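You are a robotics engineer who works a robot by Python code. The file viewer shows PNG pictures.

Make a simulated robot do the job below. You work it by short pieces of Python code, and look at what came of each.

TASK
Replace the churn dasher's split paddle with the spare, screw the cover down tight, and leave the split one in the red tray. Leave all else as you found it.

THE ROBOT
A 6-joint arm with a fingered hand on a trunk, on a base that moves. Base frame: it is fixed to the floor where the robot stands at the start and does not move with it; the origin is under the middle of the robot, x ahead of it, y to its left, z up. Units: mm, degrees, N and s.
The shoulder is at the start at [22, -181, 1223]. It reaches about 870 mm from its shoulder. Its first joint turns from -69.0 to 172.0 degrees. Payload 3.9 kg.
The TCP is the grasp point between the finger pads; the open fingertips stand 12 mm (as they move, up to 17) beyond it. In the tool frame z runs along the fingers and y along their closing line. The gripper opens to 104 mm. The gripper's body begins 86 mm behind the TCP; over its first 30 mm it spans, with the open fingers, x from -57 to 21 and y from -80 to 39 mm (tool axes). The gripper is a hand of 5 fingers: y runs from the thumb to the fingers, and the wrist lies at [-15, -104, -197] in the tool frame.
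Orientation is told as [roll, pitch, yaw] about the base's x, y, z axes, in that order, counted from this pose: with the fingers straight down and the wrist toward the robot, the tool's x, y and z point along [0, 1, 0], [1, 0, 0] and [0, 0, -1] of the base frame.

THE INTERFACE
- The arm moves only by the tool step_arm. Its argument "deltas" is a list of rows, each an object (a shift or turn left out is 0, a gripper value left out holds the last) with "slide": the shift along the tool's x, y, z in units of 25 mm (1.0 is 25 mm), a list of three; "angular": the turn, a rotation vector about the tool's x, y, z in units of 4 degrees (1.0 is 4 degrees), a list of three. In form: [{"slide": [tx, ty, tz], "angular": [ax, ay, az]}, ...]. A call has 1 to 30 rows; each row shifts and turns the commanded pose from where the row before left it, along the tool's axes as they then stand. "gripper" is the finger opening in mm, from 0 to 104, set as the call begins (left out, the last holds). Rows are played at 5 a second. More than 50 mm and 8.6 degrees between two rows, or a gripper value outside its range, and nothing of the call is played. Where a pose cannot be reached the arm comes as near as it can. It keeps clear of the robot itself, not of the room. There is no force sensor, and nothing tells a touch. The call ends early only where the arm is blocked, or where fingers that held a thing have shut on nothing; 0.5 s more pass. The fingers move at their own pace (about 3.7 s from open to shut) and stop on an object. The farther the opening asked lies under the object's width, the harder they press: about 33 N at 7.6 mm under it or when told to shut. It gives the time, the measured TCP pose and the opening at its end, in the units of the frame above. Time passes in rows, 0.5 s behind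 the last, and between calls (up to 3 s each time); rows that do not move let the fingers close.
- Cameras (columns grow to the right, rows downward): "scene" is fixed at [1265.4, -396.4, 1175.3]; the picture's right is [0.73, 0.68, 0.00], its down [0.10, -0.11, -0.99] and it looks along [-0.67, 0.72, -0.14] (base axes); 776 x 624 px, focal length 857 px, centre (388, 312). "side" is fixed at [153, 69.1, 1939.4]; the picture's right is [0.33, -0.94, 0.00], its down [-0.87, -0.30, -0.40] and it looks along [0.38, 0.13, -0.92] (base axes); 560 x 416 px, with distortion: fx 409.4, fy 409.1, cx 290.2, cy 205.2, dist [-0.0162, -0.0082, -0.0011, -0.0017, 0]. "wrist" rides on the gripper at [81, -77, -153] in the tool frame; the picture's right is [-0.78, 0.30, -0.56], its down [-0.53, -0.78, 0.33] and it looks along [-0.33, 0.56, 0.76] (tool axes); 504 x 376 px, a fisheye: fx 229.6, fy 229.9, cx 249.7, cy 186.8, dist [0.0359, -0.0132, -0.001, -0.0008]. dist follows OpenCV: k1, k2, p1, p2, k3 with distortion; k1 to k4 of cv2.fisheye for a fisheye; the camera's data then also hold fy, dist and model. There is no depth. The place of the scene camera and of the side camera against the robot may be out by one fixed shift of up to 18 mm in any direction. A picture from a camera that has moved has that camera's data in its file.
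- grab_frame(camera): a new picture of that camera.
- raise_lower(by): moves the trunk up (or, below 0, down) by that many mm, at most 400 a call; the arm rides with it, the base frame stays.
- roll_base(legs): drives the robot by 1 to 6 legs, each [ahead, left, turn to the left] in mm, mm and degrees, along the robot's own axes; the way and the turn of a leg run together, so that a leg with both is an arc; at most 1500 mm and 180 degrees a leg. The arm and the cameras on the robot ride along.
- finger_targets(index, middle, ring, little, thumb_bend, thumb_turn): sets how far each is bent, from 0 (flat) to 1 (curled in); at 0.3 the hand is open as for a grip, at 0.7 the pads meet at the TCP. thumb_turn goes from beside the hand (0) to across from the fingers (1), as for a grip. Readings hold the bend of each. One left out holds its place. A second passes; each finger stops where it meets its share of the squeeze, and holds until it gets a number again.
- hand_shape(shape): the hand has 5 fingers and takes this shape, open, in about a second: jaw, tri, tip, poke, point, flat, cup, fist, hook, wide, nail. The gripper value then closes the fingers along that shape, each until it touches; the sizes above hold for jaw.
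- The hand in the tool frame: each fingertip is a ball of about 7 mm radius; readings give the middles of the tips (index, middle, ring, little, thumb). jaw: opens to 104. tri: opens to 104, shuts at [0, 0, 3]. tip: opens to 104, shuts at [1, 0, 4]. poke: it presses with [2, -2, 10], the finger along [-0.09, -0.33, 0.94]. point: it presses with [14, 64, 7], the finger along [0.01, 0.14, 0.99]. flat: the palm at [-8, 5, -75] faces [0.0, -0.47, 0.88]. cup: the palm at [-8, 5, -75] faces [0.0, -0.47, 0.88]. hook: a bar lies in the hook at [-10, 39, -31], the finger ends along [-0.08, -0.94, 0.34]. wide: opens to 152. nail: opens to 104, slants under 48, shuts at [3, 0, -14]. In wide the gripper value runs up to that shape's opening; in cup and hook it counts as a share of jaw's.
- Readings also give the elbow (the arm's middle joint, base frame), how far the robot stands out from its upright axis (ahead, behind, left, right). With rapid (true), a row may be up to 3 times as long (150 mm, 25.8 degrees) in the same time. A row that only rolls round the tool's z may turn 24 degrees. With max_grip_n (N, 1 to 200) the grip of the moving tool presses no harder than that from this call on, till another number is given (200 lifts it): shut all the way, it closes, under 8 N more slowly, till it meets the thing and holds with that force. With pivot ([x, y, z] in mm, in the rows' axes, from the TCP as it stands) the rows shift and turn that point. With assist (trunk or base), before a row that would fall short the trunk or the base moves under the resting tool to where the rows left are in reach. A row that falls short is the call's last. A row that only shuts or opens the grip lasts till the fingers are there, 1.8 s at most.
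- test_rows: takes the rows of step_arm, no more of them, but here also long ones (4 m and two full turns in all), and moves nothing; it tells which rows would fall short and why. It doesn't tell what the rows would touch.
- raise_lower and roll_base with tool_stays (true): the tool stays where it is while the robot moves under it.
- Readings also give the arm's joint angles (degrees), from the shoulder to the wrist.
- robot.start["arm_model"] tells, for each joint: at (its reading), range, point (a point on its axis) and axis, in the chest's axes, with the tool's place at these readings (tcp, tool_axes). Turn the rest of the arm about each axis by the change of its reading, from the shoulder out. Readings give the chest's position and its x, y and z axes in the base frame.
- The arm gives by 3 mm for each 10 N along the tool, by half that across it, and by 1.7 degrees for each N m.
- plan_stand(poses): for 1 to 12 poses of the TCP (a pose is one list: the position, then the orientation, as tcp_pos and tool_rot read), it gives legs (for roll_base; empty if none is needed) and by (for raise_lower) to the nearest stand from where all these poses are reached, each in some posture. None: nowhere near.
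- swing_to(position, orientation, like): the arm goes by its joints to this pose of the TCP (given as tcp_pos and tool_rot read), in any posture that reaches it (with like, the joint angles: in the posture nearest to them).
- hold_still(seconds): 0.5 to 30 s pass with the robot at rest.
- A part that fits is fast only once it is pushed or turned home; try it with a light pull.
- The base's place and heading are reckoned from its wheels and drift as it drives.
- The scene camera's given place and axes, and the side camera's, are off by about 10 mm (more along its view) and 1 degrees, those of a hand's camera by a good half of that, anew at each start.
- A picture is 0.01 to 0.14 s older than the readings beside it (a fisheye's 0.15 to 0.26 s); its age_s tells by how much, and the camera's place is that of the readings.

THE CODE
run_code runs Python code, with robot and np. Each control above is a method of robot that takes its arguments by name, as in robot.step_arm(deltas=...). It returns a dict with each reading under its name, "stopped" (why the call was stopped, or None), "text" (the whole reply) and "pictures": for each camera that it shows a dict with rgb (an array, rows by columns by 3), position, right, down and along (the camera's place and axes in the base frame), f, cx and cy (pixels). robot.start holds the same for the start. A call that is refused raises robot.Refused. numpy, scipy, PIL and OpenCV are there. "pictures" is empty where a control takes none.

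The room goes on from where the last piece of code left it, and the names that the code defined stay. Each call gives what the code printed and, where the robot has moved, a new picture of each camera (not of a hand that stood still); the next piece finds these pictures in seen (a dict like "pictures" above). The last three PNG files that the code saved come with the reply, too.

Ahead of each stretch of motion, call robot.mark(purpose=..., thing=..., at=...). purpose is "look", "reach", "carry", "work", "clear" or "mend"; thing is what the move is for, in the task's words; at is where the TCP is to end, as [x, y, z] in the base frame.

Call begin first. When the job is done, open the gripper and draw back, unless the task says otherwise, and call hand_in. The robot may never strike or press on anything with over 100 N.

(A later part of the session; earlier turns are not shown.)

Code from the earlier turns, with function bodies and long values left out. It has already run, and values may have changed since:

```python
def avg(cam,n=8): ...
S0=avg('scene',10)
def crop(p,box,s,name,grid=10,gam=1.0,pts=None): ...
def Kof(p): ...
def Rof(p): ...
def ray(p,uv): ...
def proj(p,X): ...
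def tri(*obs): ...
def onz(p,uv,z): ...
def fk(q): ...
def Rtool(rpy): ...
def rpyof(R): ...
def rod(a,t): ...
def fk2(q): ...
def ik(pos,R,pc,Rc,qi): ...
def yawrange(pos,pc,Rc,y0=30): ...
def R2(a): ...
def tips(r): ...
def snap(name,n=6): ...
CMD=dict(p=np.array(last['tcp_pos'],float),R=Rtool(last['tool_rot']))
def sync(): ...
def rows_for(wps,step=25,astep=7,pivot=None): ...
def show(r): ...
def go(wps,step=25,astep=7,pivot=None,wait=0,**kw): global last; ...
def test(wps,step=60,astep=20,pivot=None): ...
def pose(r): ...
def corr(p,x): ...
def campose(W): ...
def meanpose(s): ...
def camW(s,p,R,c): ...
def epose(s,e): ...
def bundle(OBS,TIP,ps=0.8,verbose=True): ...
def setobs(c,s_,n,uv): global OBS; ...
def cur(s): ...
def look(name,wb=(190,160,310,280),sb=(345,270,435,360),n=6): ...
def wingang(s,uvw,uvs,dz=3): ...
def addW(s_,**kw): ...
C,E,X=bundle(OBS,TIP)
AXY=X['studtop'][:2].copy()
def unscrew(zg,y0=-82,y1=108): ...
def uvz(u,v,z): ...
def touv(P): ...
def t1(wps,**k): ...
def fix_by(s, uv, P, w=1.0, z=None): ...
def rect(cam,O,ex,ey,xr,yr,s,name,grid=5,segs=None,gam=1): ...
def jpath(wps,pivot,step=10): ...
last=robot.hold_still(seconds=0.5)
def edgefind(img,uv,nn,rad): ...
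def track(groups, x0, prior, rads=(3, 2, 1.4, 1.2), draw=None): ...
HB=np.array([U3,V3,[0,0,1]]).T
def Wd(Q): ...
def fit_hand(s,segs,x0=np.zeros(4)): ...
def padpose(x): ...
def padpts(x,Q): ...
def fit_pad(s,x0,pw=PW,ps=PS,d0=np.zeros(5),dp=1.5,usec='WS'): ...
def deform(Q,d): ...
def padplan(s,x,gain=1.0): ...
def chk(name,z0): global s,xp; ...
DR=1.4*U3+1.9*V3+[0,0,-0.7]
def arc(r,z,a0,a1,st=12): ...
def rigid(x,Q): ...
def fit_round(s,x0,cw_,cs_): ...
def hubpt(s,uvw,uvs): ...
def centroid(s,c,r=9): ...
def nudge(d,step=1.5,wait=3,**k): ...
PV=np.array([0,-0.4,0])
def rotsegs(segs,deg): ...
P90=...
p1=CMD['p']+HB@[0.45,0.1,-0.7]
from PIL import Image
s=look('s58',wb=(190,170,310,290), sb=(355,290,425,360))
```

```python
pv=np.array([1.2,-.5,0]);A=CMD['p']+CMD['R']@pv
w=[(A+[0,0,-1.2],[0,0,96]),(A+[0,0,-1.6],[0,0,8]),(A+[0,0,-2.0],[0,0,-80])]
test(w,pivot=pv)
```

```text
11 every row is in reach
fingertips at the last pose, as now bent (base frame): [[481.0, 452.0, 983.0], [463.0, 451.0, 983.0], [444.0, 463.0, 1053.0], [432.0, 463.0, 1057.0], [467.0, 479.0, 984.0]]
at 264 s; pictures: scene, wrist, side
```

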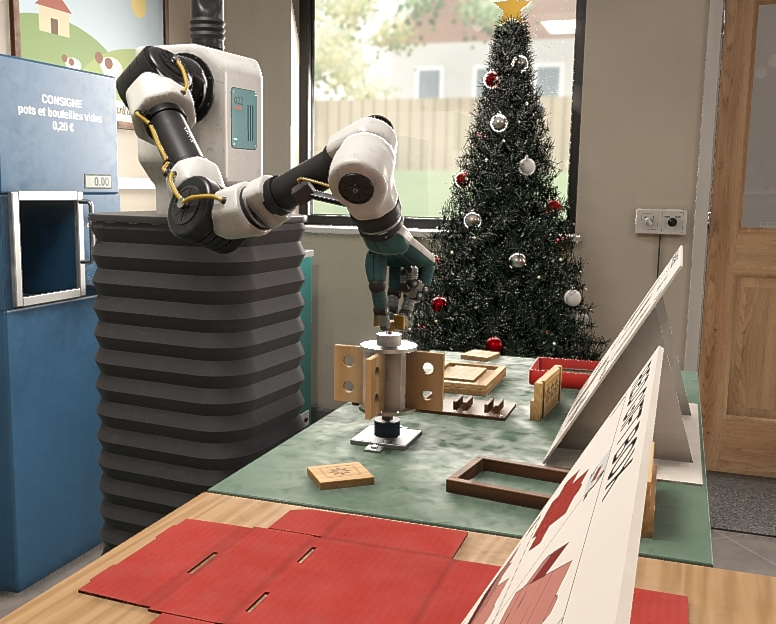

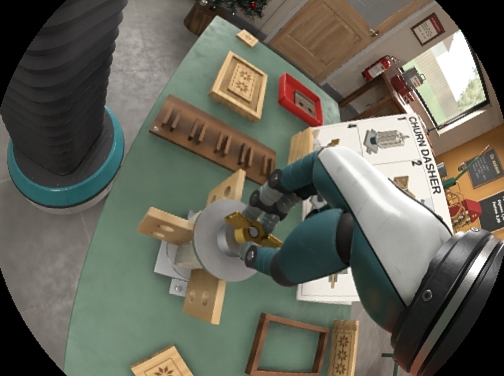

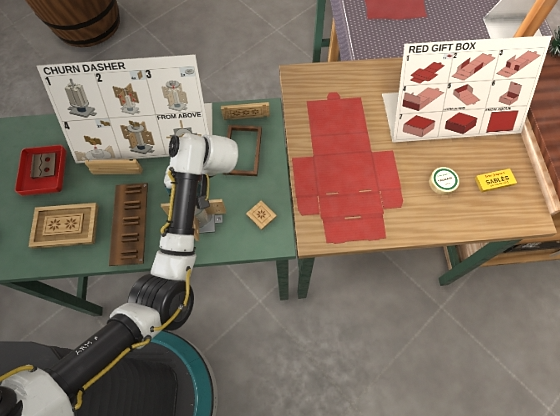

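```python
robot.mark(purpose='work',thing='wing nut (screw the cover down)',at=uvz(0,0,987))
go(w,pivot=pv,astep=8,wait=2)
s=look('s59',wb=(190,170,310,290), sb=(355,290,425,360))
print(touv(meanpose(s)[0]-DR), touv(CMD['p']))
```

```text
t 268.7 pos [469.7, 462.6, 989.0] rot [0.0, -0.4, -80.1] gap 12.9 stopped None | cmd [469.  461.9 986.8] [  0.   0. -80.]
  q [35.8, -1.5, 0.0, 72.3, -40.9, -110.8, 87.3] tips [[8.8, 11.8, 3.5], [-9.1, 10.7, 4.1], [-24.8, -3.7, -65.3], [-37.2, -6.2, -70.3], [-0.9, -16.8, 3.3]] chest [-147.4, 576.9, 1334.2]
  campose [469.3 463.5 989. ] [  0.07  -0.43 -80.12]
[ -2.6  -0.2 989.7] [ -2.2   0.9 986.8]
at 269 s; pictures: scene, wrist, side, a.png, b.png
```

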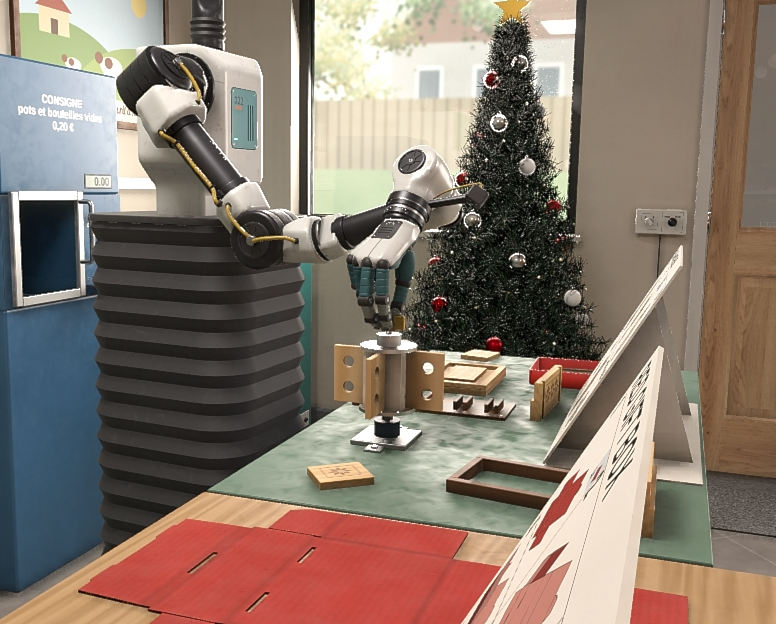

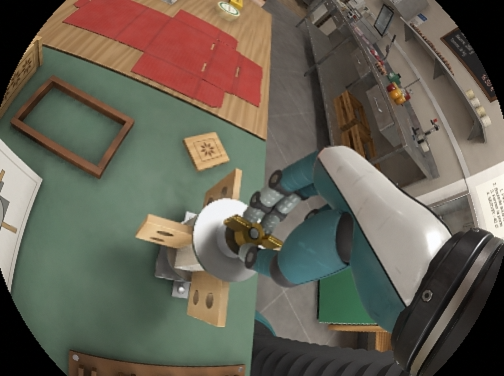

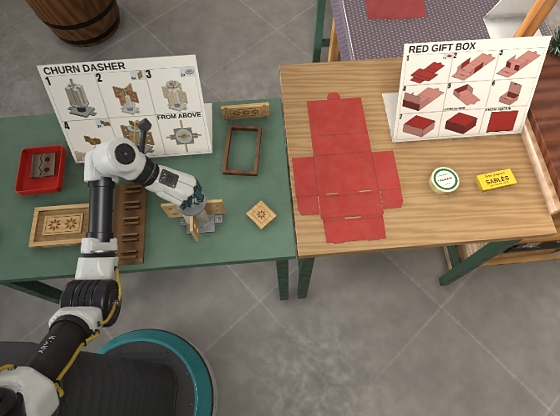

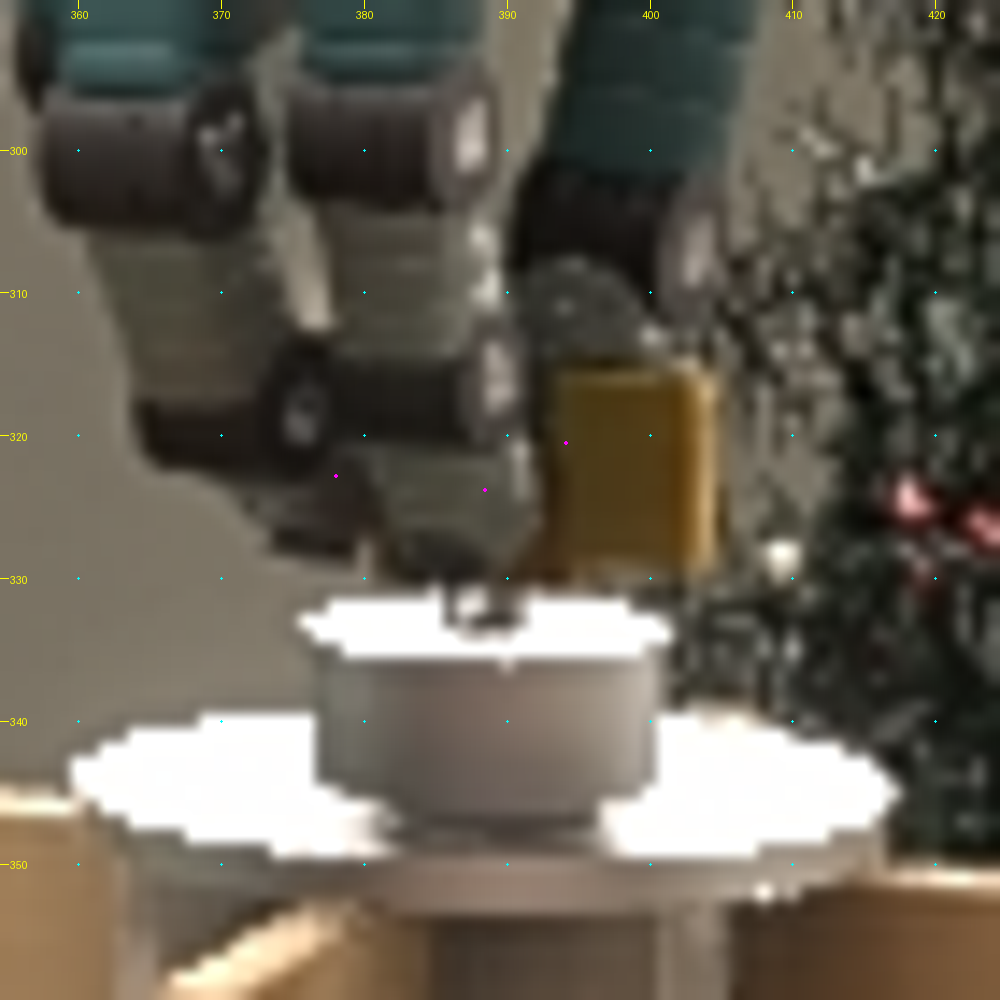

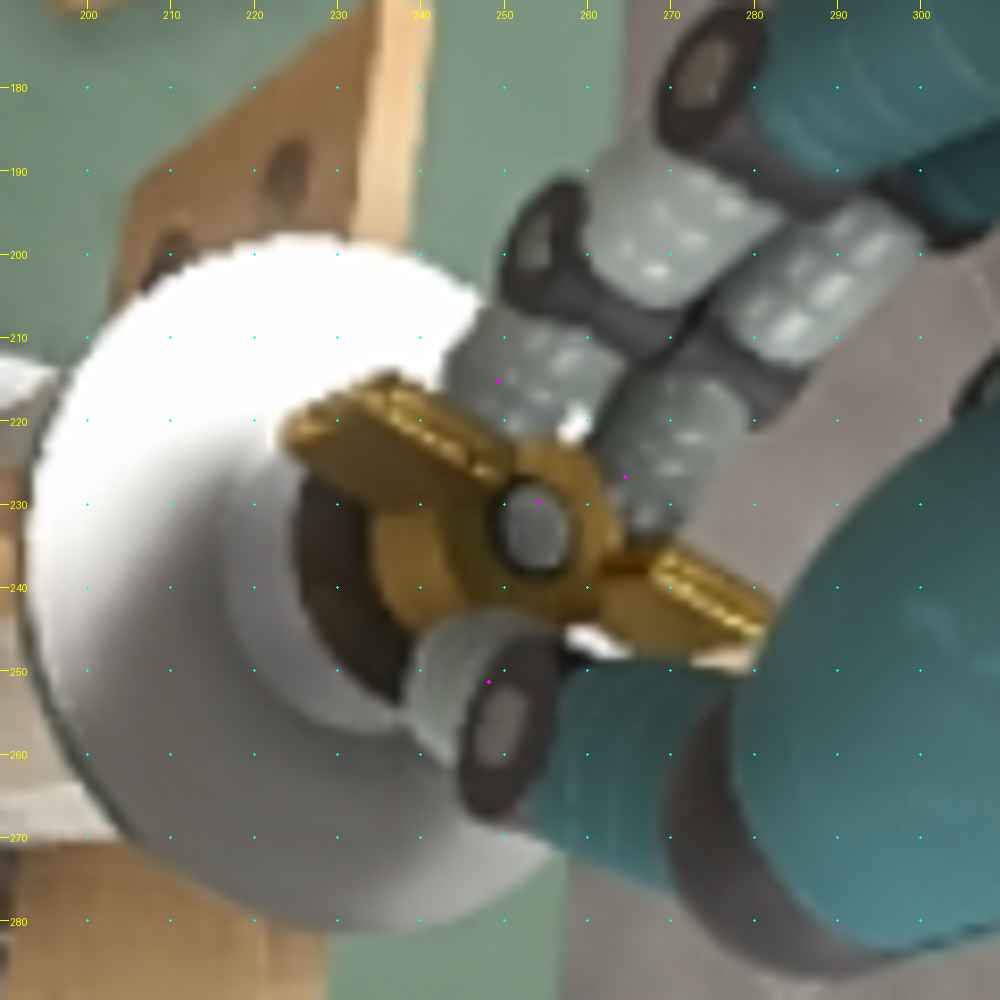

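```python
def regrip(zg,y0=106):
    yn=rpyof(CMD['R'])[2]
    robot.mark(purpose='reach',thing='wing nut (next half turn)',at=[*map(float,AXY),zg])
    go([([*AXY,zg+.5],[0,0,yn])],gripper=64,wait=5,pivot=PV)
    go([([*AXY,zg+.3],[0,0,(yn+y0)/2]),([*AXY,zg],[0,0,y0])],pivot=PV,astep=8.5,wait=1)
    s=snap('tmp',3);d=meanpose(s)[0]-DR-CMD['p'];print('off readings',(HB.T@d).round(1))
    try:
        fit_hand(s,P90,x0=[-1.4,-1.9,.7,0]);d2=s['tp'][0]-CMD['p'];print('off fit',(HB.T@d2).round(1))
        if np.linalg.norm(d2-d)<2.2: d=.7*d2+.3*d
    except Exception as e: print('fit failed',e)
    CMD['p']=CMD['p']+d
    return s
def turn(zg,y0=106,y1=-80,n=10):
    robot.mark(purpose='work',thing='wing nut (screw the cover down)',at=[*map(float,AXY),zg-1])
    go([([*AXY,zg],[0,0,y0])],pivot=PV,gripper=0,wait=8,max_grip_n=n)
    go([([*AXY,zg-.7],[0,0,(y0+y1)/2]),([*AXY,zg-1.2],[0,0,y1])],pivot=PV,astep=8,wait=1)
CMD['p']=CMD['p']+HB@np.array([0,-1,1.0])
s=regrip(987.5)
crop(s['W'],(190,170,310,290),8,'c.png',pts=proj(cur(s),[X['studtop']]))
crop(s['S'],(355,290,425,360),14,'a.png')
```

```text
t 270.4 pos [472.3, 461.5, 988.9] rot [-0.1, -0.2, -79.9] gap 63.6 stopped None | cmd [471.4 461.7 988. ] [  0.   0. -80.]
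  q [36.2, -1.5, 0.0, 71.7, -40.7, -110.4, 87.4] tips [[8.2, 39.0, 3.4], [-9.3, 39.4, 3.9], [-25.0, -6.9, -56.6], [-36.1, -7.3, -61.6], [-0.3, -39.9, 2.7]] chest [-147.2, 578.7, 1335.0]
t 275.5 pos [472.1, 464.1, 986.7] rot [0.0, -0.1, 106.1] gap 63.6 stopped None | cmd [471.2 462.5 987.5] [  0.   0. 106.]
  q [40.3, 25.8, 0.0, 72.2, 61.4, -111.1, -78.1] tips [[8.2, 39.0, 3.4], [-9.3, 39.4, 3.9], [-25.0, -6.9, -56.6], [-36.0, -8.5, -60.5], [-0.3, -39.9, 2.7]] chest [-147.0, 576.6, 1334.6]
off readings [ 0.5 -1.   0.6]
   seg res [-0.06, -0.04, -0.0, 0.04, -0.14, -0.1, 0.01, 0.19, -0.02, -0.05]
hand corr (u,v,z,yaw) [-1.49 -2.14  0.65 -0.01]
off fit [ 0.4 -1.3  0.6]
at 276 s; pictures: scene, wrist, side, c.png, a.png
```

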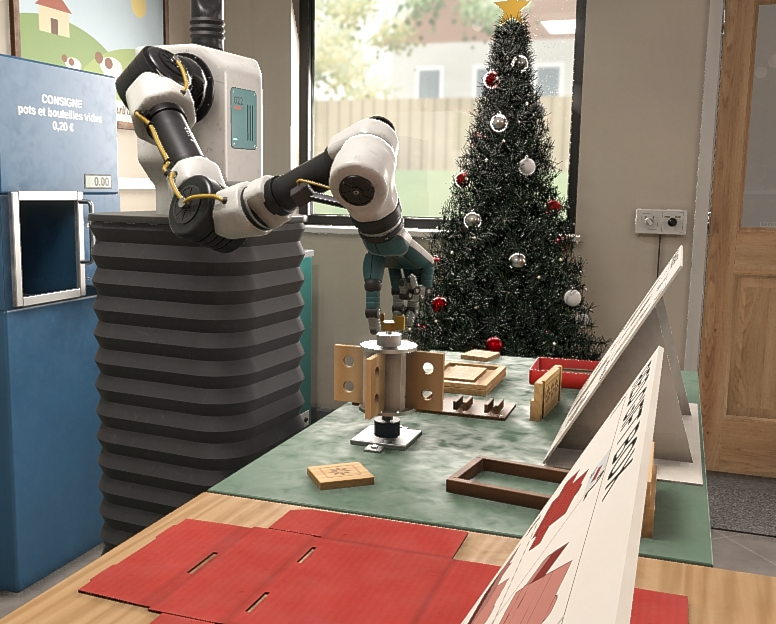

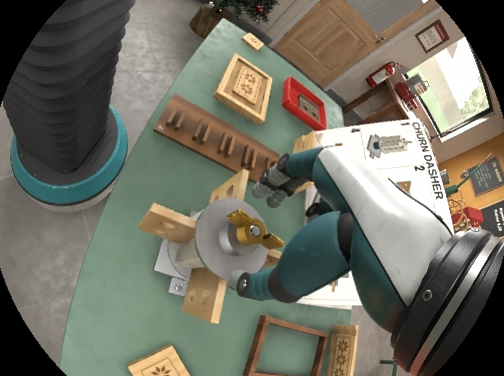

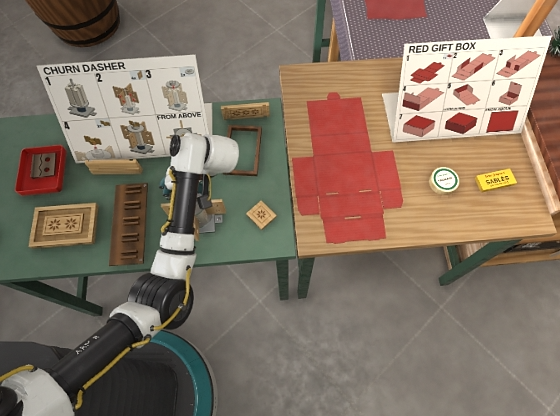

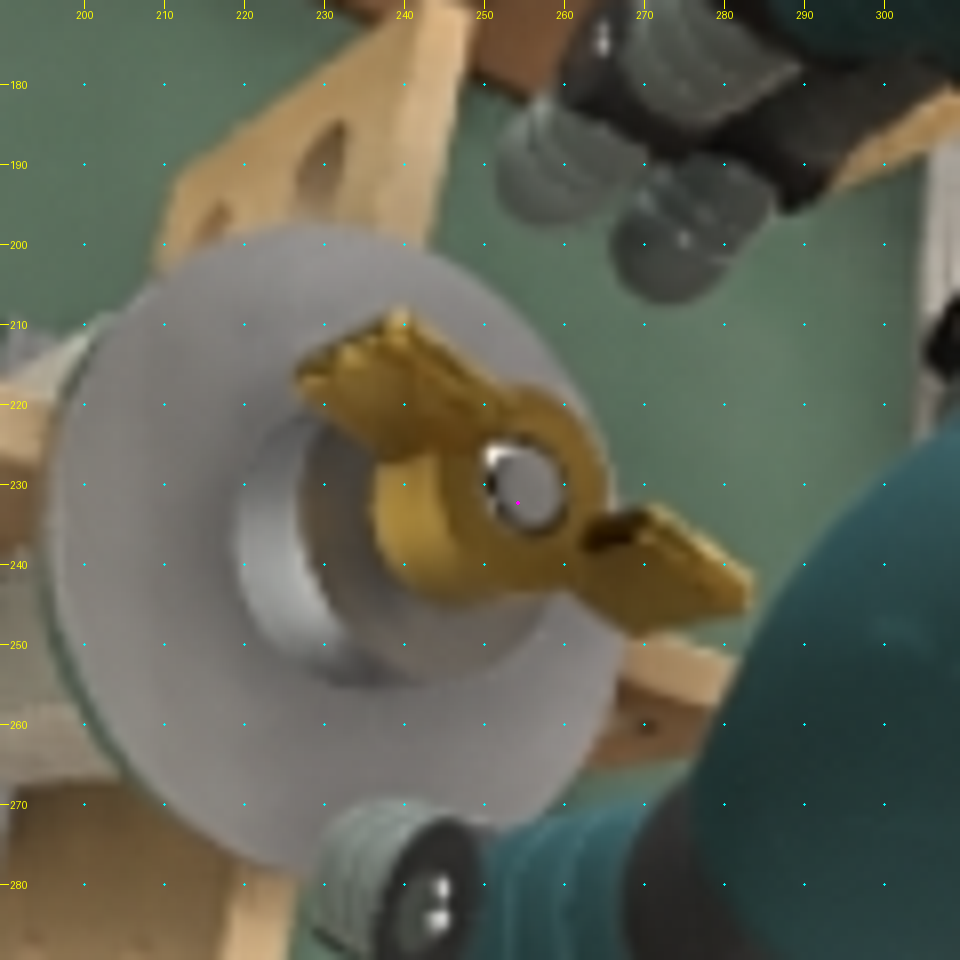

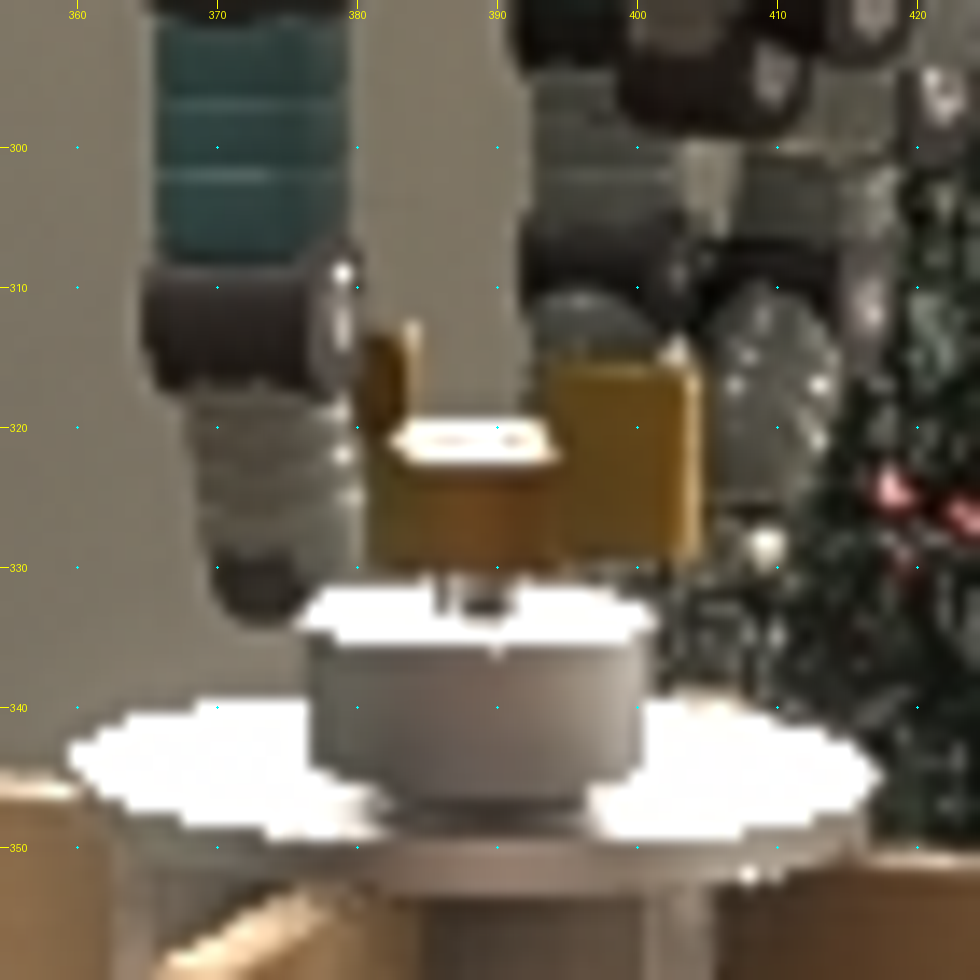

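```python
HIST=[s]
def nutstrip(L,name='a.png',box=(370,308,410,340),sc=12):
    ims=[Image.fromarray(np.clip(q['S']['rgb'],0,255).astype(np.uint8)).crop(box).resize(((box[2]-box[0])*sc,(box[3]-box[1])*sc),Image.BICUBIC) for q in L]
    nc=min(3,len(ims));nr=(len(ims)+nc-1)//nc
    W=Image.new('RGB',(ims[0].width*nc,ims[0].height*nr))
    from PIL import ImageDraw
    for i,im in enumerate(ims):
        d=ImageDraw.Draw(im)
        for y in range(310,box[3],5):
            Y=(y-box[1]+.5)*sc;d.line([0,Y,10,Y],fill=(255,255,0));d.text((12,Y-5),str(y),fill=(255,255,0));d.line([im.width-30,Y,im.width,Y],fill=(255,255,0))
        W.paste(im,((i%nc)*im.width,(i//nc)*im.height))
    W.save(name)
turn(987.3)
s=regrip(986.6);HIST.append(s)
crop(s['W'],(190,170,310,290),8,'c.png',pts=proj(cur(s),[X['studtop']]))
nutstrip(HIST)
```

```text
t 278.0 pos [471.2, 465.2, 986.5] rot [0.0, -0.1, 106.0] gap 14.1 stopped None | cmd [471.2 462.5 987.3] [  0.   0. 106.]
  q [40.0, 25.7, 0.0, 72.7, 61.5, -111.1, -77.8] tips [[8.7, 13.0, 3.8], [-8.6, 12.9, 3.9], [-25.0, -6.9, -56.6], [-36.9, -7.3, -62.0], [-0.5, -18.0, 2.6]] chest [-146.9, 577.1, 1334.6]
t 283.2 pos [471.5, 463.7, 986.3] rot [0.3, -0.2, -80.3] gap 12.1 stopped None | cmd [471.4 461.7 986.1] [  0.   0. -80.]
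  q [36.0, -1.6, 0.0, 71.8, -40.8, -110.5, 87.9] tips [[8.6, 11.7, 4.1], [-9.2, 11.7, 3.6], [-25.3, -5.6, -65.4], [-37.3, -5.5, -70.9], [1.2, -17.0, 2.9]] chest [-147.5, 579.2, 1334.4]
t 284.9 pos [471.1, 464.1, 986.5] rot [0.1, -0.2, -80.1] gap 64.5 stopped None | cmd [471.4 461.7 987.1] [  0.   0. -80.]
  q [35.9, -1.7, 0.0, 72.0, -40.8, -110.5, 87.7] tips [[8.9, 38.6, 3.6], [-8.9, 39.1, 4.6], [-25.1, -6.5, -55.3], [-35.2, -7.3, -61.6], [0.3, -40.7, 3.4]] chest [-147.4, 579.0, 1334.4]
t 290.0 pos [470.7, 464.6, 986.5] rot [0.2, -0.1, 105.8] gap 64.6 stopped None | cmd [471.2 462.5 986.6] [  0.   0. 106.]
  q [40.2, 25.6, 0.0, 72.4, 61.2, -111.2, -77.9] tips [[8.9, 38.6, 3.6], [-8.9, 39.1, 4.6], [-25.0, -7.1, -54.9], [-37.5, -7.6, -61.5], [0.3, -40.7, 3.4]] chest [-146.7, 576.8, 1334.4]
off readings [-0.1  0.6  1.1]
   seg res [-0.08, 0.0, -0.03, 0.17, -0.16, -0.09, 0.12, 0.12, -0.02, -0.06]
hand corr (u,v,z,yaw) [-1.26 -1.41  0.51  0.07]
off fit [0.  1.1 0.9]
at 290 s; pictures: scene, wrist, side, c.png, a.png
```

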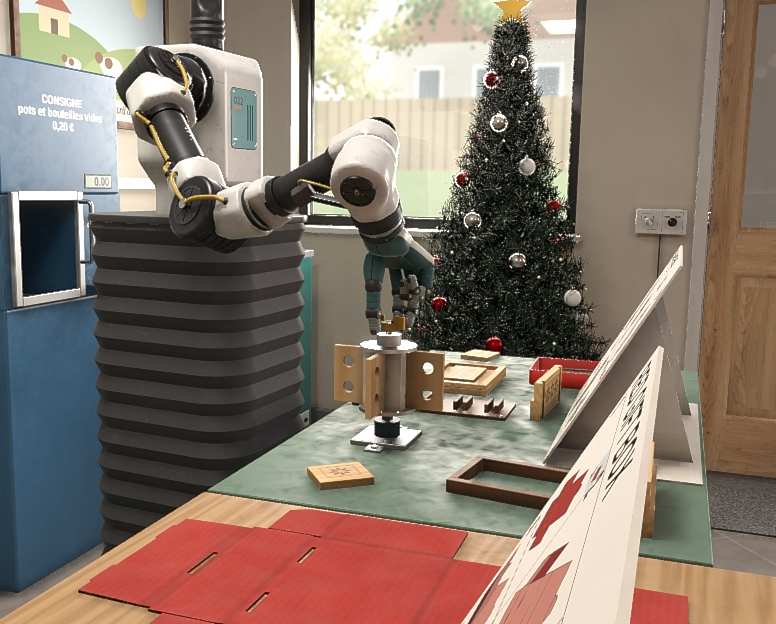

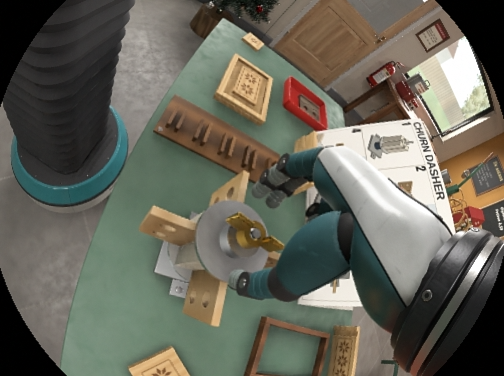

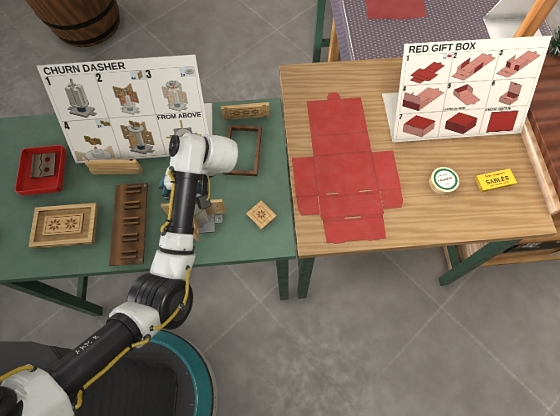

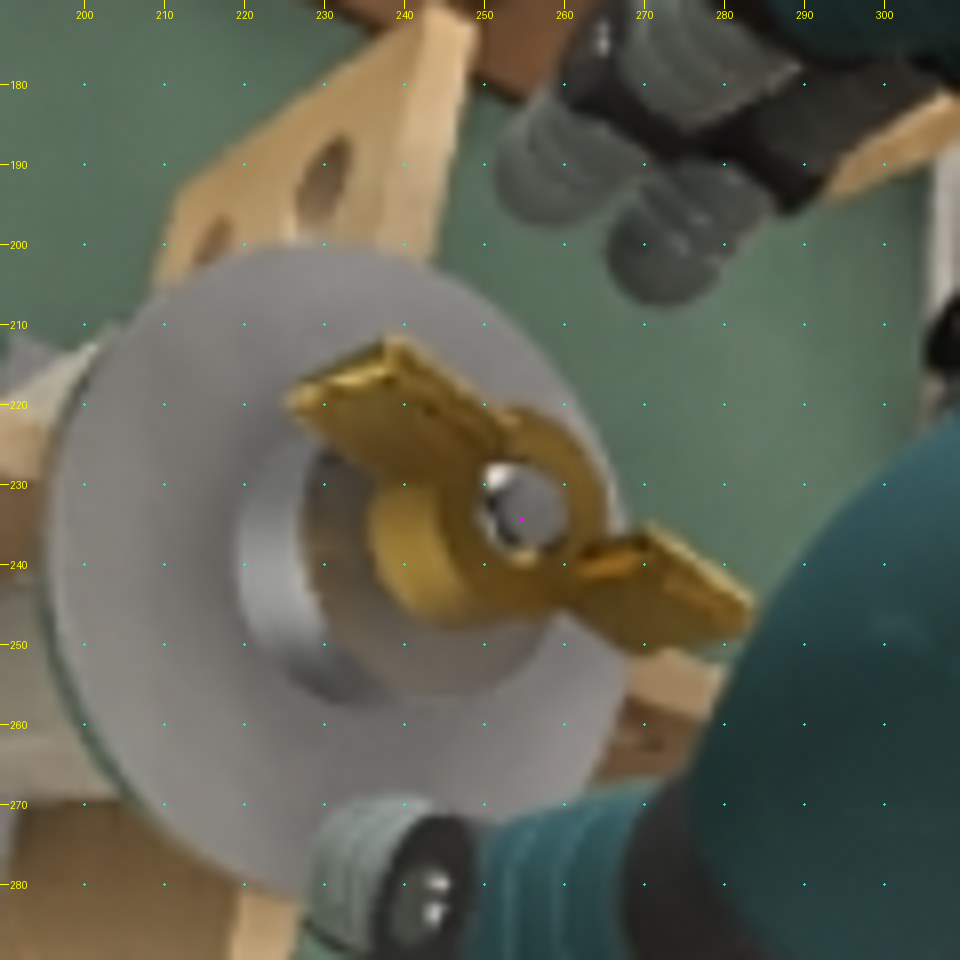

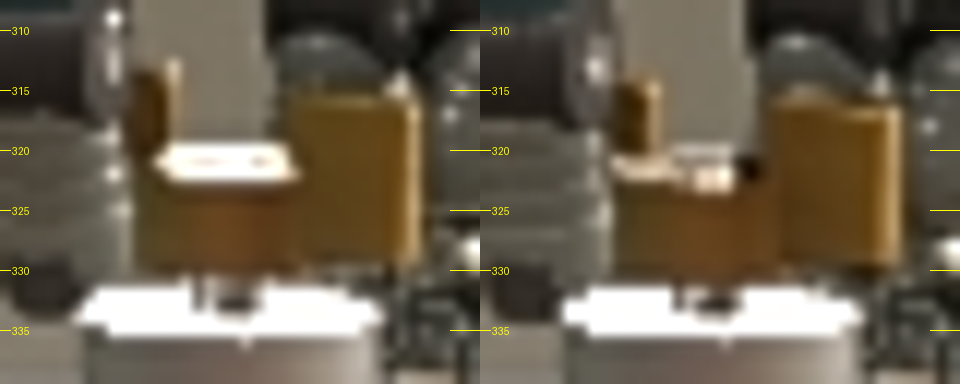

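```python
for zg in (986.5,985.75,985.0):
    turn(zg)
    if last['stopped']: break
    s=regrip(zg-.75);HIST.append(s)
    if last['stopped']: break
crop(s['W'],(190,170,310,290),8,'c.png',pts=proj(cur(s),[X['studtop']]))
nutstrip(HIST)
```

```text
t 293.0 pos [471.4, 465.2, 985.3] rot [0.2, -0.1, 105.8] gap 14.6 stopped None | cmd [471.2 462.5 986.5] [  0.   0. 106.]
  q [40.1, 25.6, 0.0, 72.2, 61.2, -111.0, -78.0] tips [[8.6, 13.3, 3.0], [-8.9, 12.5, 3.9], [-24.3, -6.3, -62.7], [-35.9, -7.9, -69.0], [-0.2, -15.6, 3.2]] chest [-146.3, 577.2, 1334.4]
t 298.5 pos [469.5, 464.6, 984.7] rot [0.0, 0.1, -80.2] gap 13.6 stopped None | cmd [471.4 461.7 985.3] [  0.   0. -80.]
  q [35.9, -1.5, 0.0, 71.7, -40.4, -110.4, 87.8] tips [[8.9, 12.1, 3.8], [-9.3, 11.2, 4.1], [-25.0, -3.8, -65.4], [-36.9, -4.8, -69.7], [-1.2, -17.0, 2.8]] chest [-148.4, 577.9, 1334.4]
t 300.0 pos [470.0, 464.6, 984.9] rot [0.0, 0.1, -80.1] gap 64.5 stopped None | cmd [471.4 461.7 986.2] [  0.   0. -80.]
  q [35.8, -1.5, 0.0, 71.9, -40.4, -110.4, 87.7] tips [[9.6, 38.0, 4.3], [-8.3, 38.9, 3.6], [-24.7, -7.5, -56.0], [-36.3, -7.7, -62.6], [0.9, -40.5, 2.7]] chest [-146.6, 577.0, 1334.4]
t 304.8 pos [472.1, 465.4, 985.0] rot [0.1, -0.2, 105.8] gap 64.6 stopped None | cmd [471.2 462.5 985.8] [  0.   0. 106.]
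  q [40.0, 25.8, 0.0, 72.4, 61.5, -110.8, -78.0] tips [[9.6, 38.0, 4.3], [-8.3, 38.9, 3.6], [-24.7, -7.5, -56.0], [-36.3, -7.7, -62.6], [0.9, -40.5, 2.7]] chest [-146.2, 578.1, 1334.2]
off readings [0.4 0.1 0.5]
   seg res [-0.11, -0.06, 0.0, 0.65, -0.28, -0.12, 0.07, 0.29, -0.1, -0.12]
hand corr (u,v,z,yaw) [-2.05 -1.85  0.51 -1.32]
off fit [-0.2  0.1  0.3]
t 308.6 pos [471.1, 464.7, 986.6] rot [0.2, -0.2, 105.6] gap 12.6 stopped None | cmd [471.2 462.5 985.8] [  0.   0. 106.]
  q [39.9, 25.8, 0.0, 72.4, 61.5, -110.8, -77.8] tips [[8.6, 12.8, 4.8], [-8.7, 12.1, 4.3], [-24.9, -4.6, -64.5], [-36.6, -6.1, -70.0], [0.7, -16.7, 2.5]] chest [-147.1, 577.0, 1333.7]
t 313.9 pos [470.7, 462.1, 985.4] rot [0.2, -0.1, -80.4] gap 11.2 stopped None | cmd [471.4 461.7 984.6] [  0.   0. -80.]
  q [35.8, -1.5, 0.0, 71.6, -40.5, -110.3, 88.1] tips [[9.3, 10.1, 4.4], [-8.7, 10.9, 3.9], [-25.2, -3.3, -65.3], [-36.6, -6.1, -70.0], [-1.4, -17.2, 2.7]] chest [-147.5, 577.4, 1334.5]
t 315.5 pos [470.6, 462.3, 985.8] rot [0.0, 0.0, -80.2] gap 67.3 stopped None | cmd [471.4 461.7 985.5] [  0.   0. -80.]
  q [35.7, -1.5, 0.0, 71.9, -40.6, -110.4, 87.8] tips [[8.7, 38.3, 4.3], [-9.4, 38.6, 3.7], [-24.8, -6.3, -56.2], [-37.4, -8.5, -62.7], [0.1, -38.9, 4.2]] chest [-147.1, 577.8, 1334.4]
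t 320.7 pos [471.6, 464.1, 985.6] rot [-0.2, -0.2, 105.7] gap 67.3 stopped None | cmd [471.2 462.5 985. ] [  0.   0. 106.]
  q [39.9, 25.8, 0.0, 72.5, 61.4, -110.7, -78.1] tips [[8.7, 38.3, 4.3], [-9.4, 38.6, 3.7], [-23.8, -6.7, -55.8], [-37.4, -8.5, -62.7], [0.1, -38.9, 4.2]] chest [-146.9, 575.9, 1335.0]
off readings [-0.4 -0.2  1.3]
   seg res [-0.07, -0.01, 0.04, 0.55, -0.24, -0.11, 0.08, 0.15, -0.06, -0.04]
hand corr (u,v,z,yaw) [-1.17 -2.16  0.12  0.19]
off fit [-0.1 -0.5  0.7]
t 324.6 pos [471.1, 465.9, 983.2] rot [-0.1, -0.2, 105.7] gap 11.4 stopped None | cmd [471.2 462.5 985. ] [  0.   0. 106.]
  q [39.9, 25.7, 0.0, 72.3, 61.3, -110.6, -78.2] tips [[8.4, 12.4, 5.1], [-8.8, 10.4, 4.3], [-24.9, -4.8, -65.4], [-37.0, -4.8, -70.5], [0.5, -16.4, 2.9]] chest [-146.6, 576.1, 1334.8]
t 329.8 pos [470.8, 462.4, 983.4] rot [-0.1, -0.2, -80.5] gap 10.1 stopped None | cmd [471.4 461.7 983.8] [  0.   0. -80.]
  q [35.9, -1.6, 0.0, 71.3, -40.6, -110.2, 88.3] tips [[8.4, 10.4, 4.0], [-9.2, 10.4, 2.9], [-25.2, -3.8, -64.8], [-37.0, -4.8, -70.5], [-1.2, -17.2, 2.8]] chest [-147.2, 578.1, 1332.8]
t 331.5 pos [472.0, 463.0, 983.0] rot [-0.1, -0.1, -80.2] gap 64.6 stopped None | cmd [471.4 461.7 984.8] [  0.   0. -80.]
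  q [35.9, -1.6, 0.0, 71.5, -40.6, -110.3, 88.0] tips [[9.1, 39.1, 3.8], [-9.6, 39.2, 3.6], [-24.9, -6.8, -55.7], [-36.1, -7.4, -61.8], [-0.2, -40.2, 2.6]] chest [-146.9, 578.0, 1332.8]
t 336.6 pos [472.5, 464.5, 984.4] rot [0.0, -0.4, 105.7] gap 64.6 stopped None | cmd [471.2 462.5 984.2] [  0.   0. 106.]
  q [40.0, 25.7, 0.0, 72.1, 61.2, -110.6, -78.2] tips [[9.1, 39.1, 3.8], [-9.6, 39.2, 3.6], [-25.3, -6.8, -55.3], [-36.1, -7.4, -61.8], [-0.2, -40.2, 2.6]] chest [-147.2, 577.0, 1334.5]
off readings [ 0.9 -0.8  0.6]
   seg res [-0.08, 0.0, -0.04, 0.44, -0.1, -0.1, 0.1, 0.05, 0.0, -0.01]
hand corr (u,v,z,yaw) [-2.15 -1.52  0.73  0.16]
off fit [ 0.2 -0.4  0.6]
at 337 s; pictures: scene, wrist, side, c.png, a.png
```

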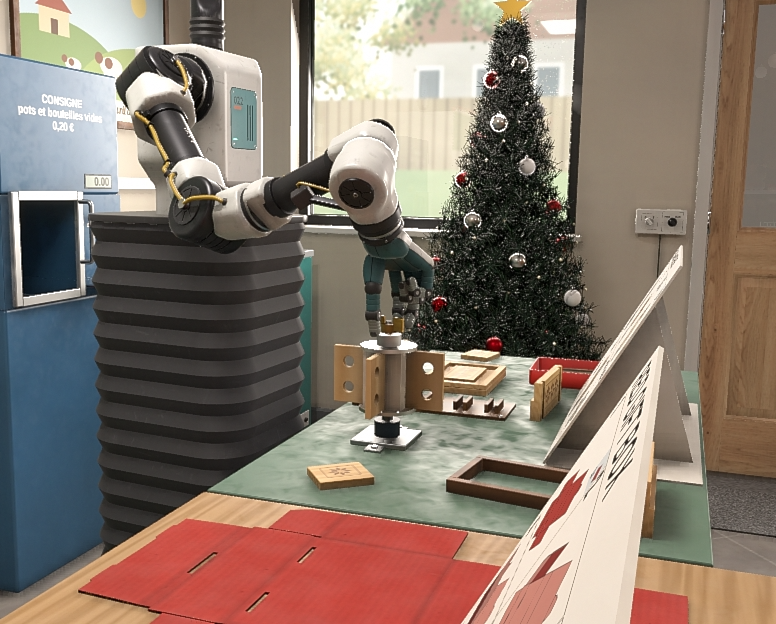

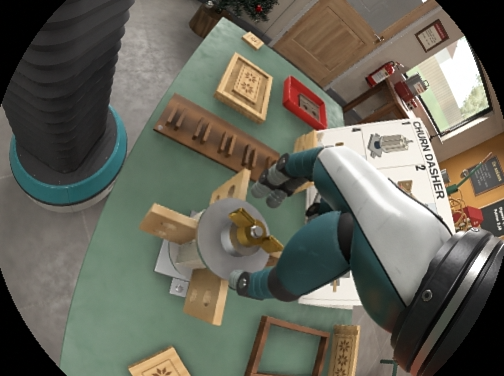

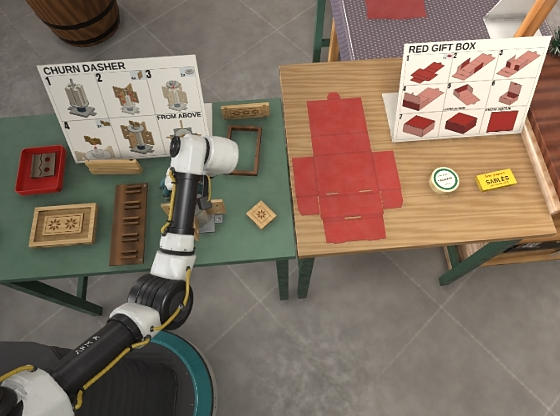

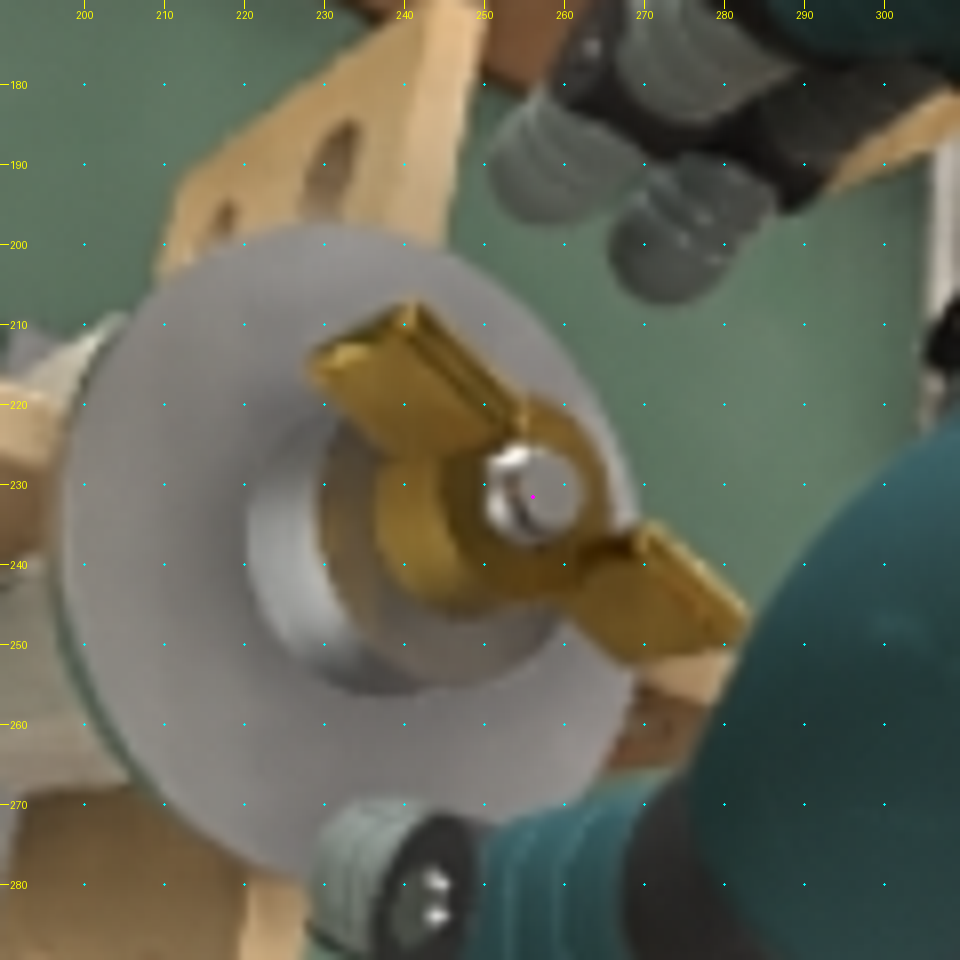

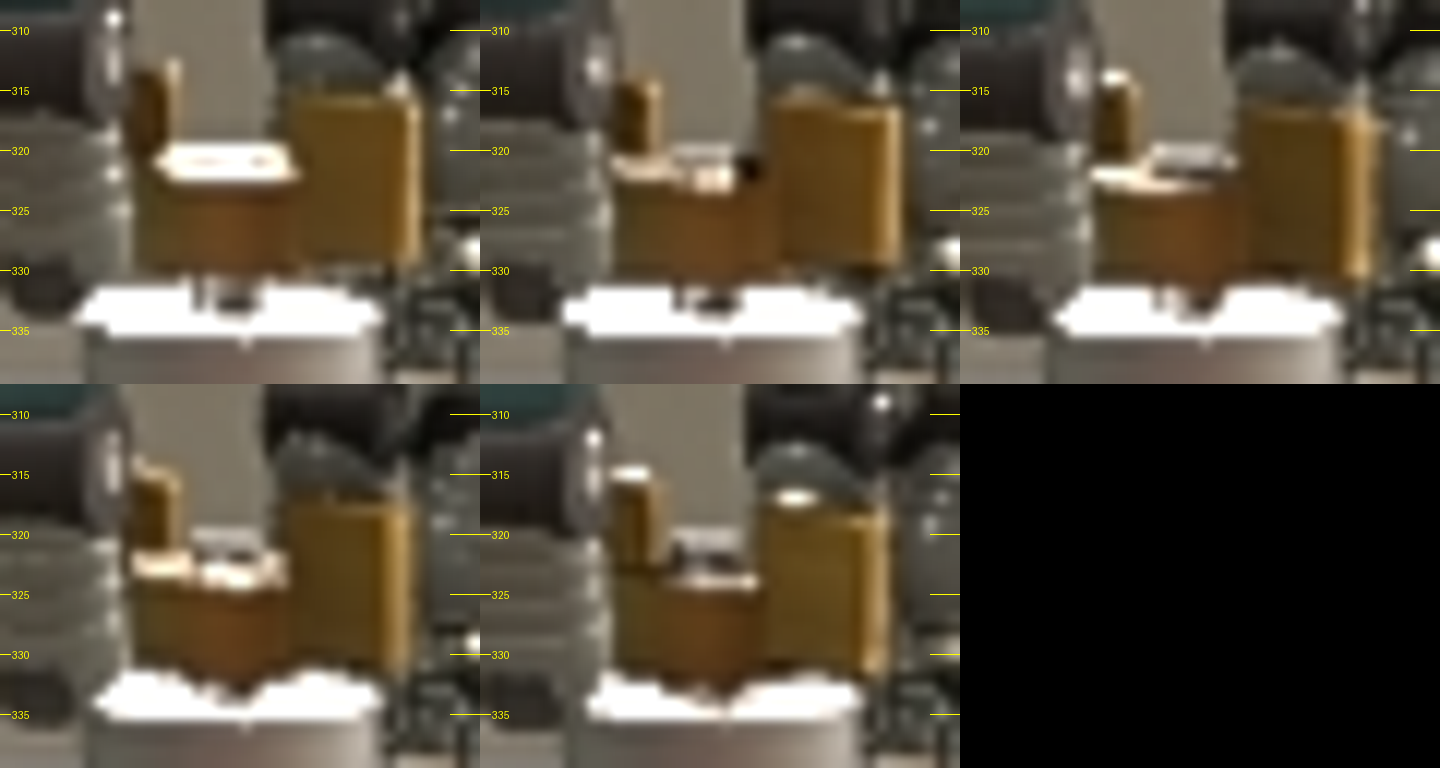

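```python
for zg in (984.25,983.5):
    turn(zg)
    if last['stopped']: break
    s=regrip(zg-.75);HIST.append(s)
    if last['stopped']: break
crop(s['W'],(190,170,310,290),8,'c.png',pts=proj(cur(s),[X['studtop']]))
nutstrip(HIST[-5:]+[dict(S=S0)])
```

```text
t 340.6 pos [471.5, 466.1, 984.2] rot [0.0, -0.1, 105.6] gap 13.3 stopped None | cmd [471.2 462.5 984.2] [  0.   0. 106.]
  q [39.9, 25.6, 0.0, 72.2, 61.1, -110.5, -78.2] tips [[8.8, 13.8, 3.7], [-8.5, 12.0, 3.7], [-24.8, -4.4, -65.9], [-36.5, -5.5, -70.6], [-0.5, -15.4, 2.4]] chest [-146.9, 577.0, 1334.5]
t 345.8 pos [469.6, 463.6, 983.4] rot [0.0, -0.3, -80.8] gap 13.3 stopped None | cmd [471.4 461.7 983. ] [  0.   0. -80.]
  q [35.8, -1.7, 0.0, 71.2, -40.9, -110.3, 88.6] tips [[8.4, 12.8, 4.4], [-8.7, 10.9, 4.0], [-24.8, -4.4, -65.9], [-36.5, -5.5, -70.6], [-0.5, -15.4, 2.4]] chest [-146.8, 577.4, 1334.4]
t 347.5 pos [471.3, 464.2, 984.1] rot [-0.2, -0.1, -80.6] gap 65.3 stopped None | cmd [471.4 461.7 984. ] [  0.   0. -80.]
  q [36.1, -1.7, 0.0, 71.1, -40.8, -110.5, 88.2] tips [[8.9, 38.3, 4.3], [-9.2, 39.0, 4.3], [-25.0, -6.9, -56.0], [-36.9, -8.1, -61.9], [0.1, -40.2, 2.9]] chest [-146.4, 577.1, 1334.4]
t 352.3 pos [471.1, 464.9, 982.9] rot [-0.1, 0.0, 105.4] gap 65.3 stopped None | cmd [471.2 462.5 983.5] [  0.   0. 106.]
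  q [39.5, 25.7, 0.0, 72.8, 61.2, -110.4, -77.9] tips [[8.9, 38.3, 4.3], [-9.2, 39.0, 4.3], [-25.0, -7.0, -54.6], [-36.9, -8.1, -61.9], [0.1, -40.2, 2.9]] chest [-145.9, 577.8, 1333.7]
off readings [0.4 0.7 0.7]
   seg res [-0.05, -0.08, -0.01, 0.76, -0.21, -0.13, 0.22, 0.29, -0.03, -0.05]
hand corr (u,v,z,yaw) [-2.   -2.8  -0.18 -1.33]
off fit [-0.2 -0.2 -0.2]
t 356.3 pos [471.1, 465.0, 983.2] rot [-0.2, 0.0, 105.4] gap 11.5 stopped None | cmd [471.2 462.5 983.5] [  0.   0. 106.]
  q [39.6, 25.7, 0.0, 72.6, 61.1, -110.4, -77.8] tips [[10.0, 12.0, 4.9], [-9.0, 12.1, 3.9], [-24.6, -3.8, -66.2], [-36.7, -5.0, -71.2], [0.7, -15.6, 2.5]] chest [-146.5, 576.1, 1334.7]
t 361.8 pos [470.5, 462.7, 982.6] rot [0.1, 0.0, -80.6] gap 9.7 stopped None | cmd [471.4 461.7 982.3] [  0.   0. -80.]
  q [35.9, -1.6, 0.0, 71.2, -40.5, -110.3, 88.6] tips [[9.3, 11.2, 5.4], [-8.2, 11.4, 4.5], [-24.6, -3.8, -66.2], [-36.7, -5.0, -71.2], [-0.5, -17.0, 2.1]] chest [-147.8, 577.7, 1335.0]
t 363.6 pos [472.2, 461.8, 983.3] rot [-0.1, 0.1, -80.6] gap 64.1 stopped None | cmd [471.4 461.7 983.2] [  0.   0. -80.]
  q [35.9, -1.5, 0.0, 71.3, -40.3, -110.3, 88.5] tips [[9.2, 38.6, 3.8], [-8.3, 39.1, 3.4], [-25.9, -6.4, -56.1], [-36.4, -8.0, -62.0], [0.5, -39.9, 2.8]] chest [-146.9, 577.6, 1334.7]
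t 368.7 pos [473.5, 465.7, 982.7] rot [0.0, -0.3, 105.5] gap 64.1 stopped None | cmd [471.2 462.5 982.8] [  0.   0. 106.]
  q [39.9, 25.6, 0.0, 72.0, 61.1, -110.3, -78.2] tips [[9.2, 38.6, 3.8], [-8.3, 39.1, 3.4], [-24.2, -7.7, -54.8], [-36.4, -8.0, -62.0], [0.5, -39.9, 2.8]] chest [-147.4, 576.1, 1333.4]
off readings [ 1.6 -0.2  0.9]
   seg res [-0.11, -0.02, 0.01, 0.39, -0.17, -0.1, 0.04, 0.13, -0.03, -0.03]
hand corr (u,v,z,yaw) [-2.67 -1.41  0.5   0.12]
off fit [0.3 0.3 0.7]
at 369 s; pictures: scene, wrist, side, c.png, a.png
```

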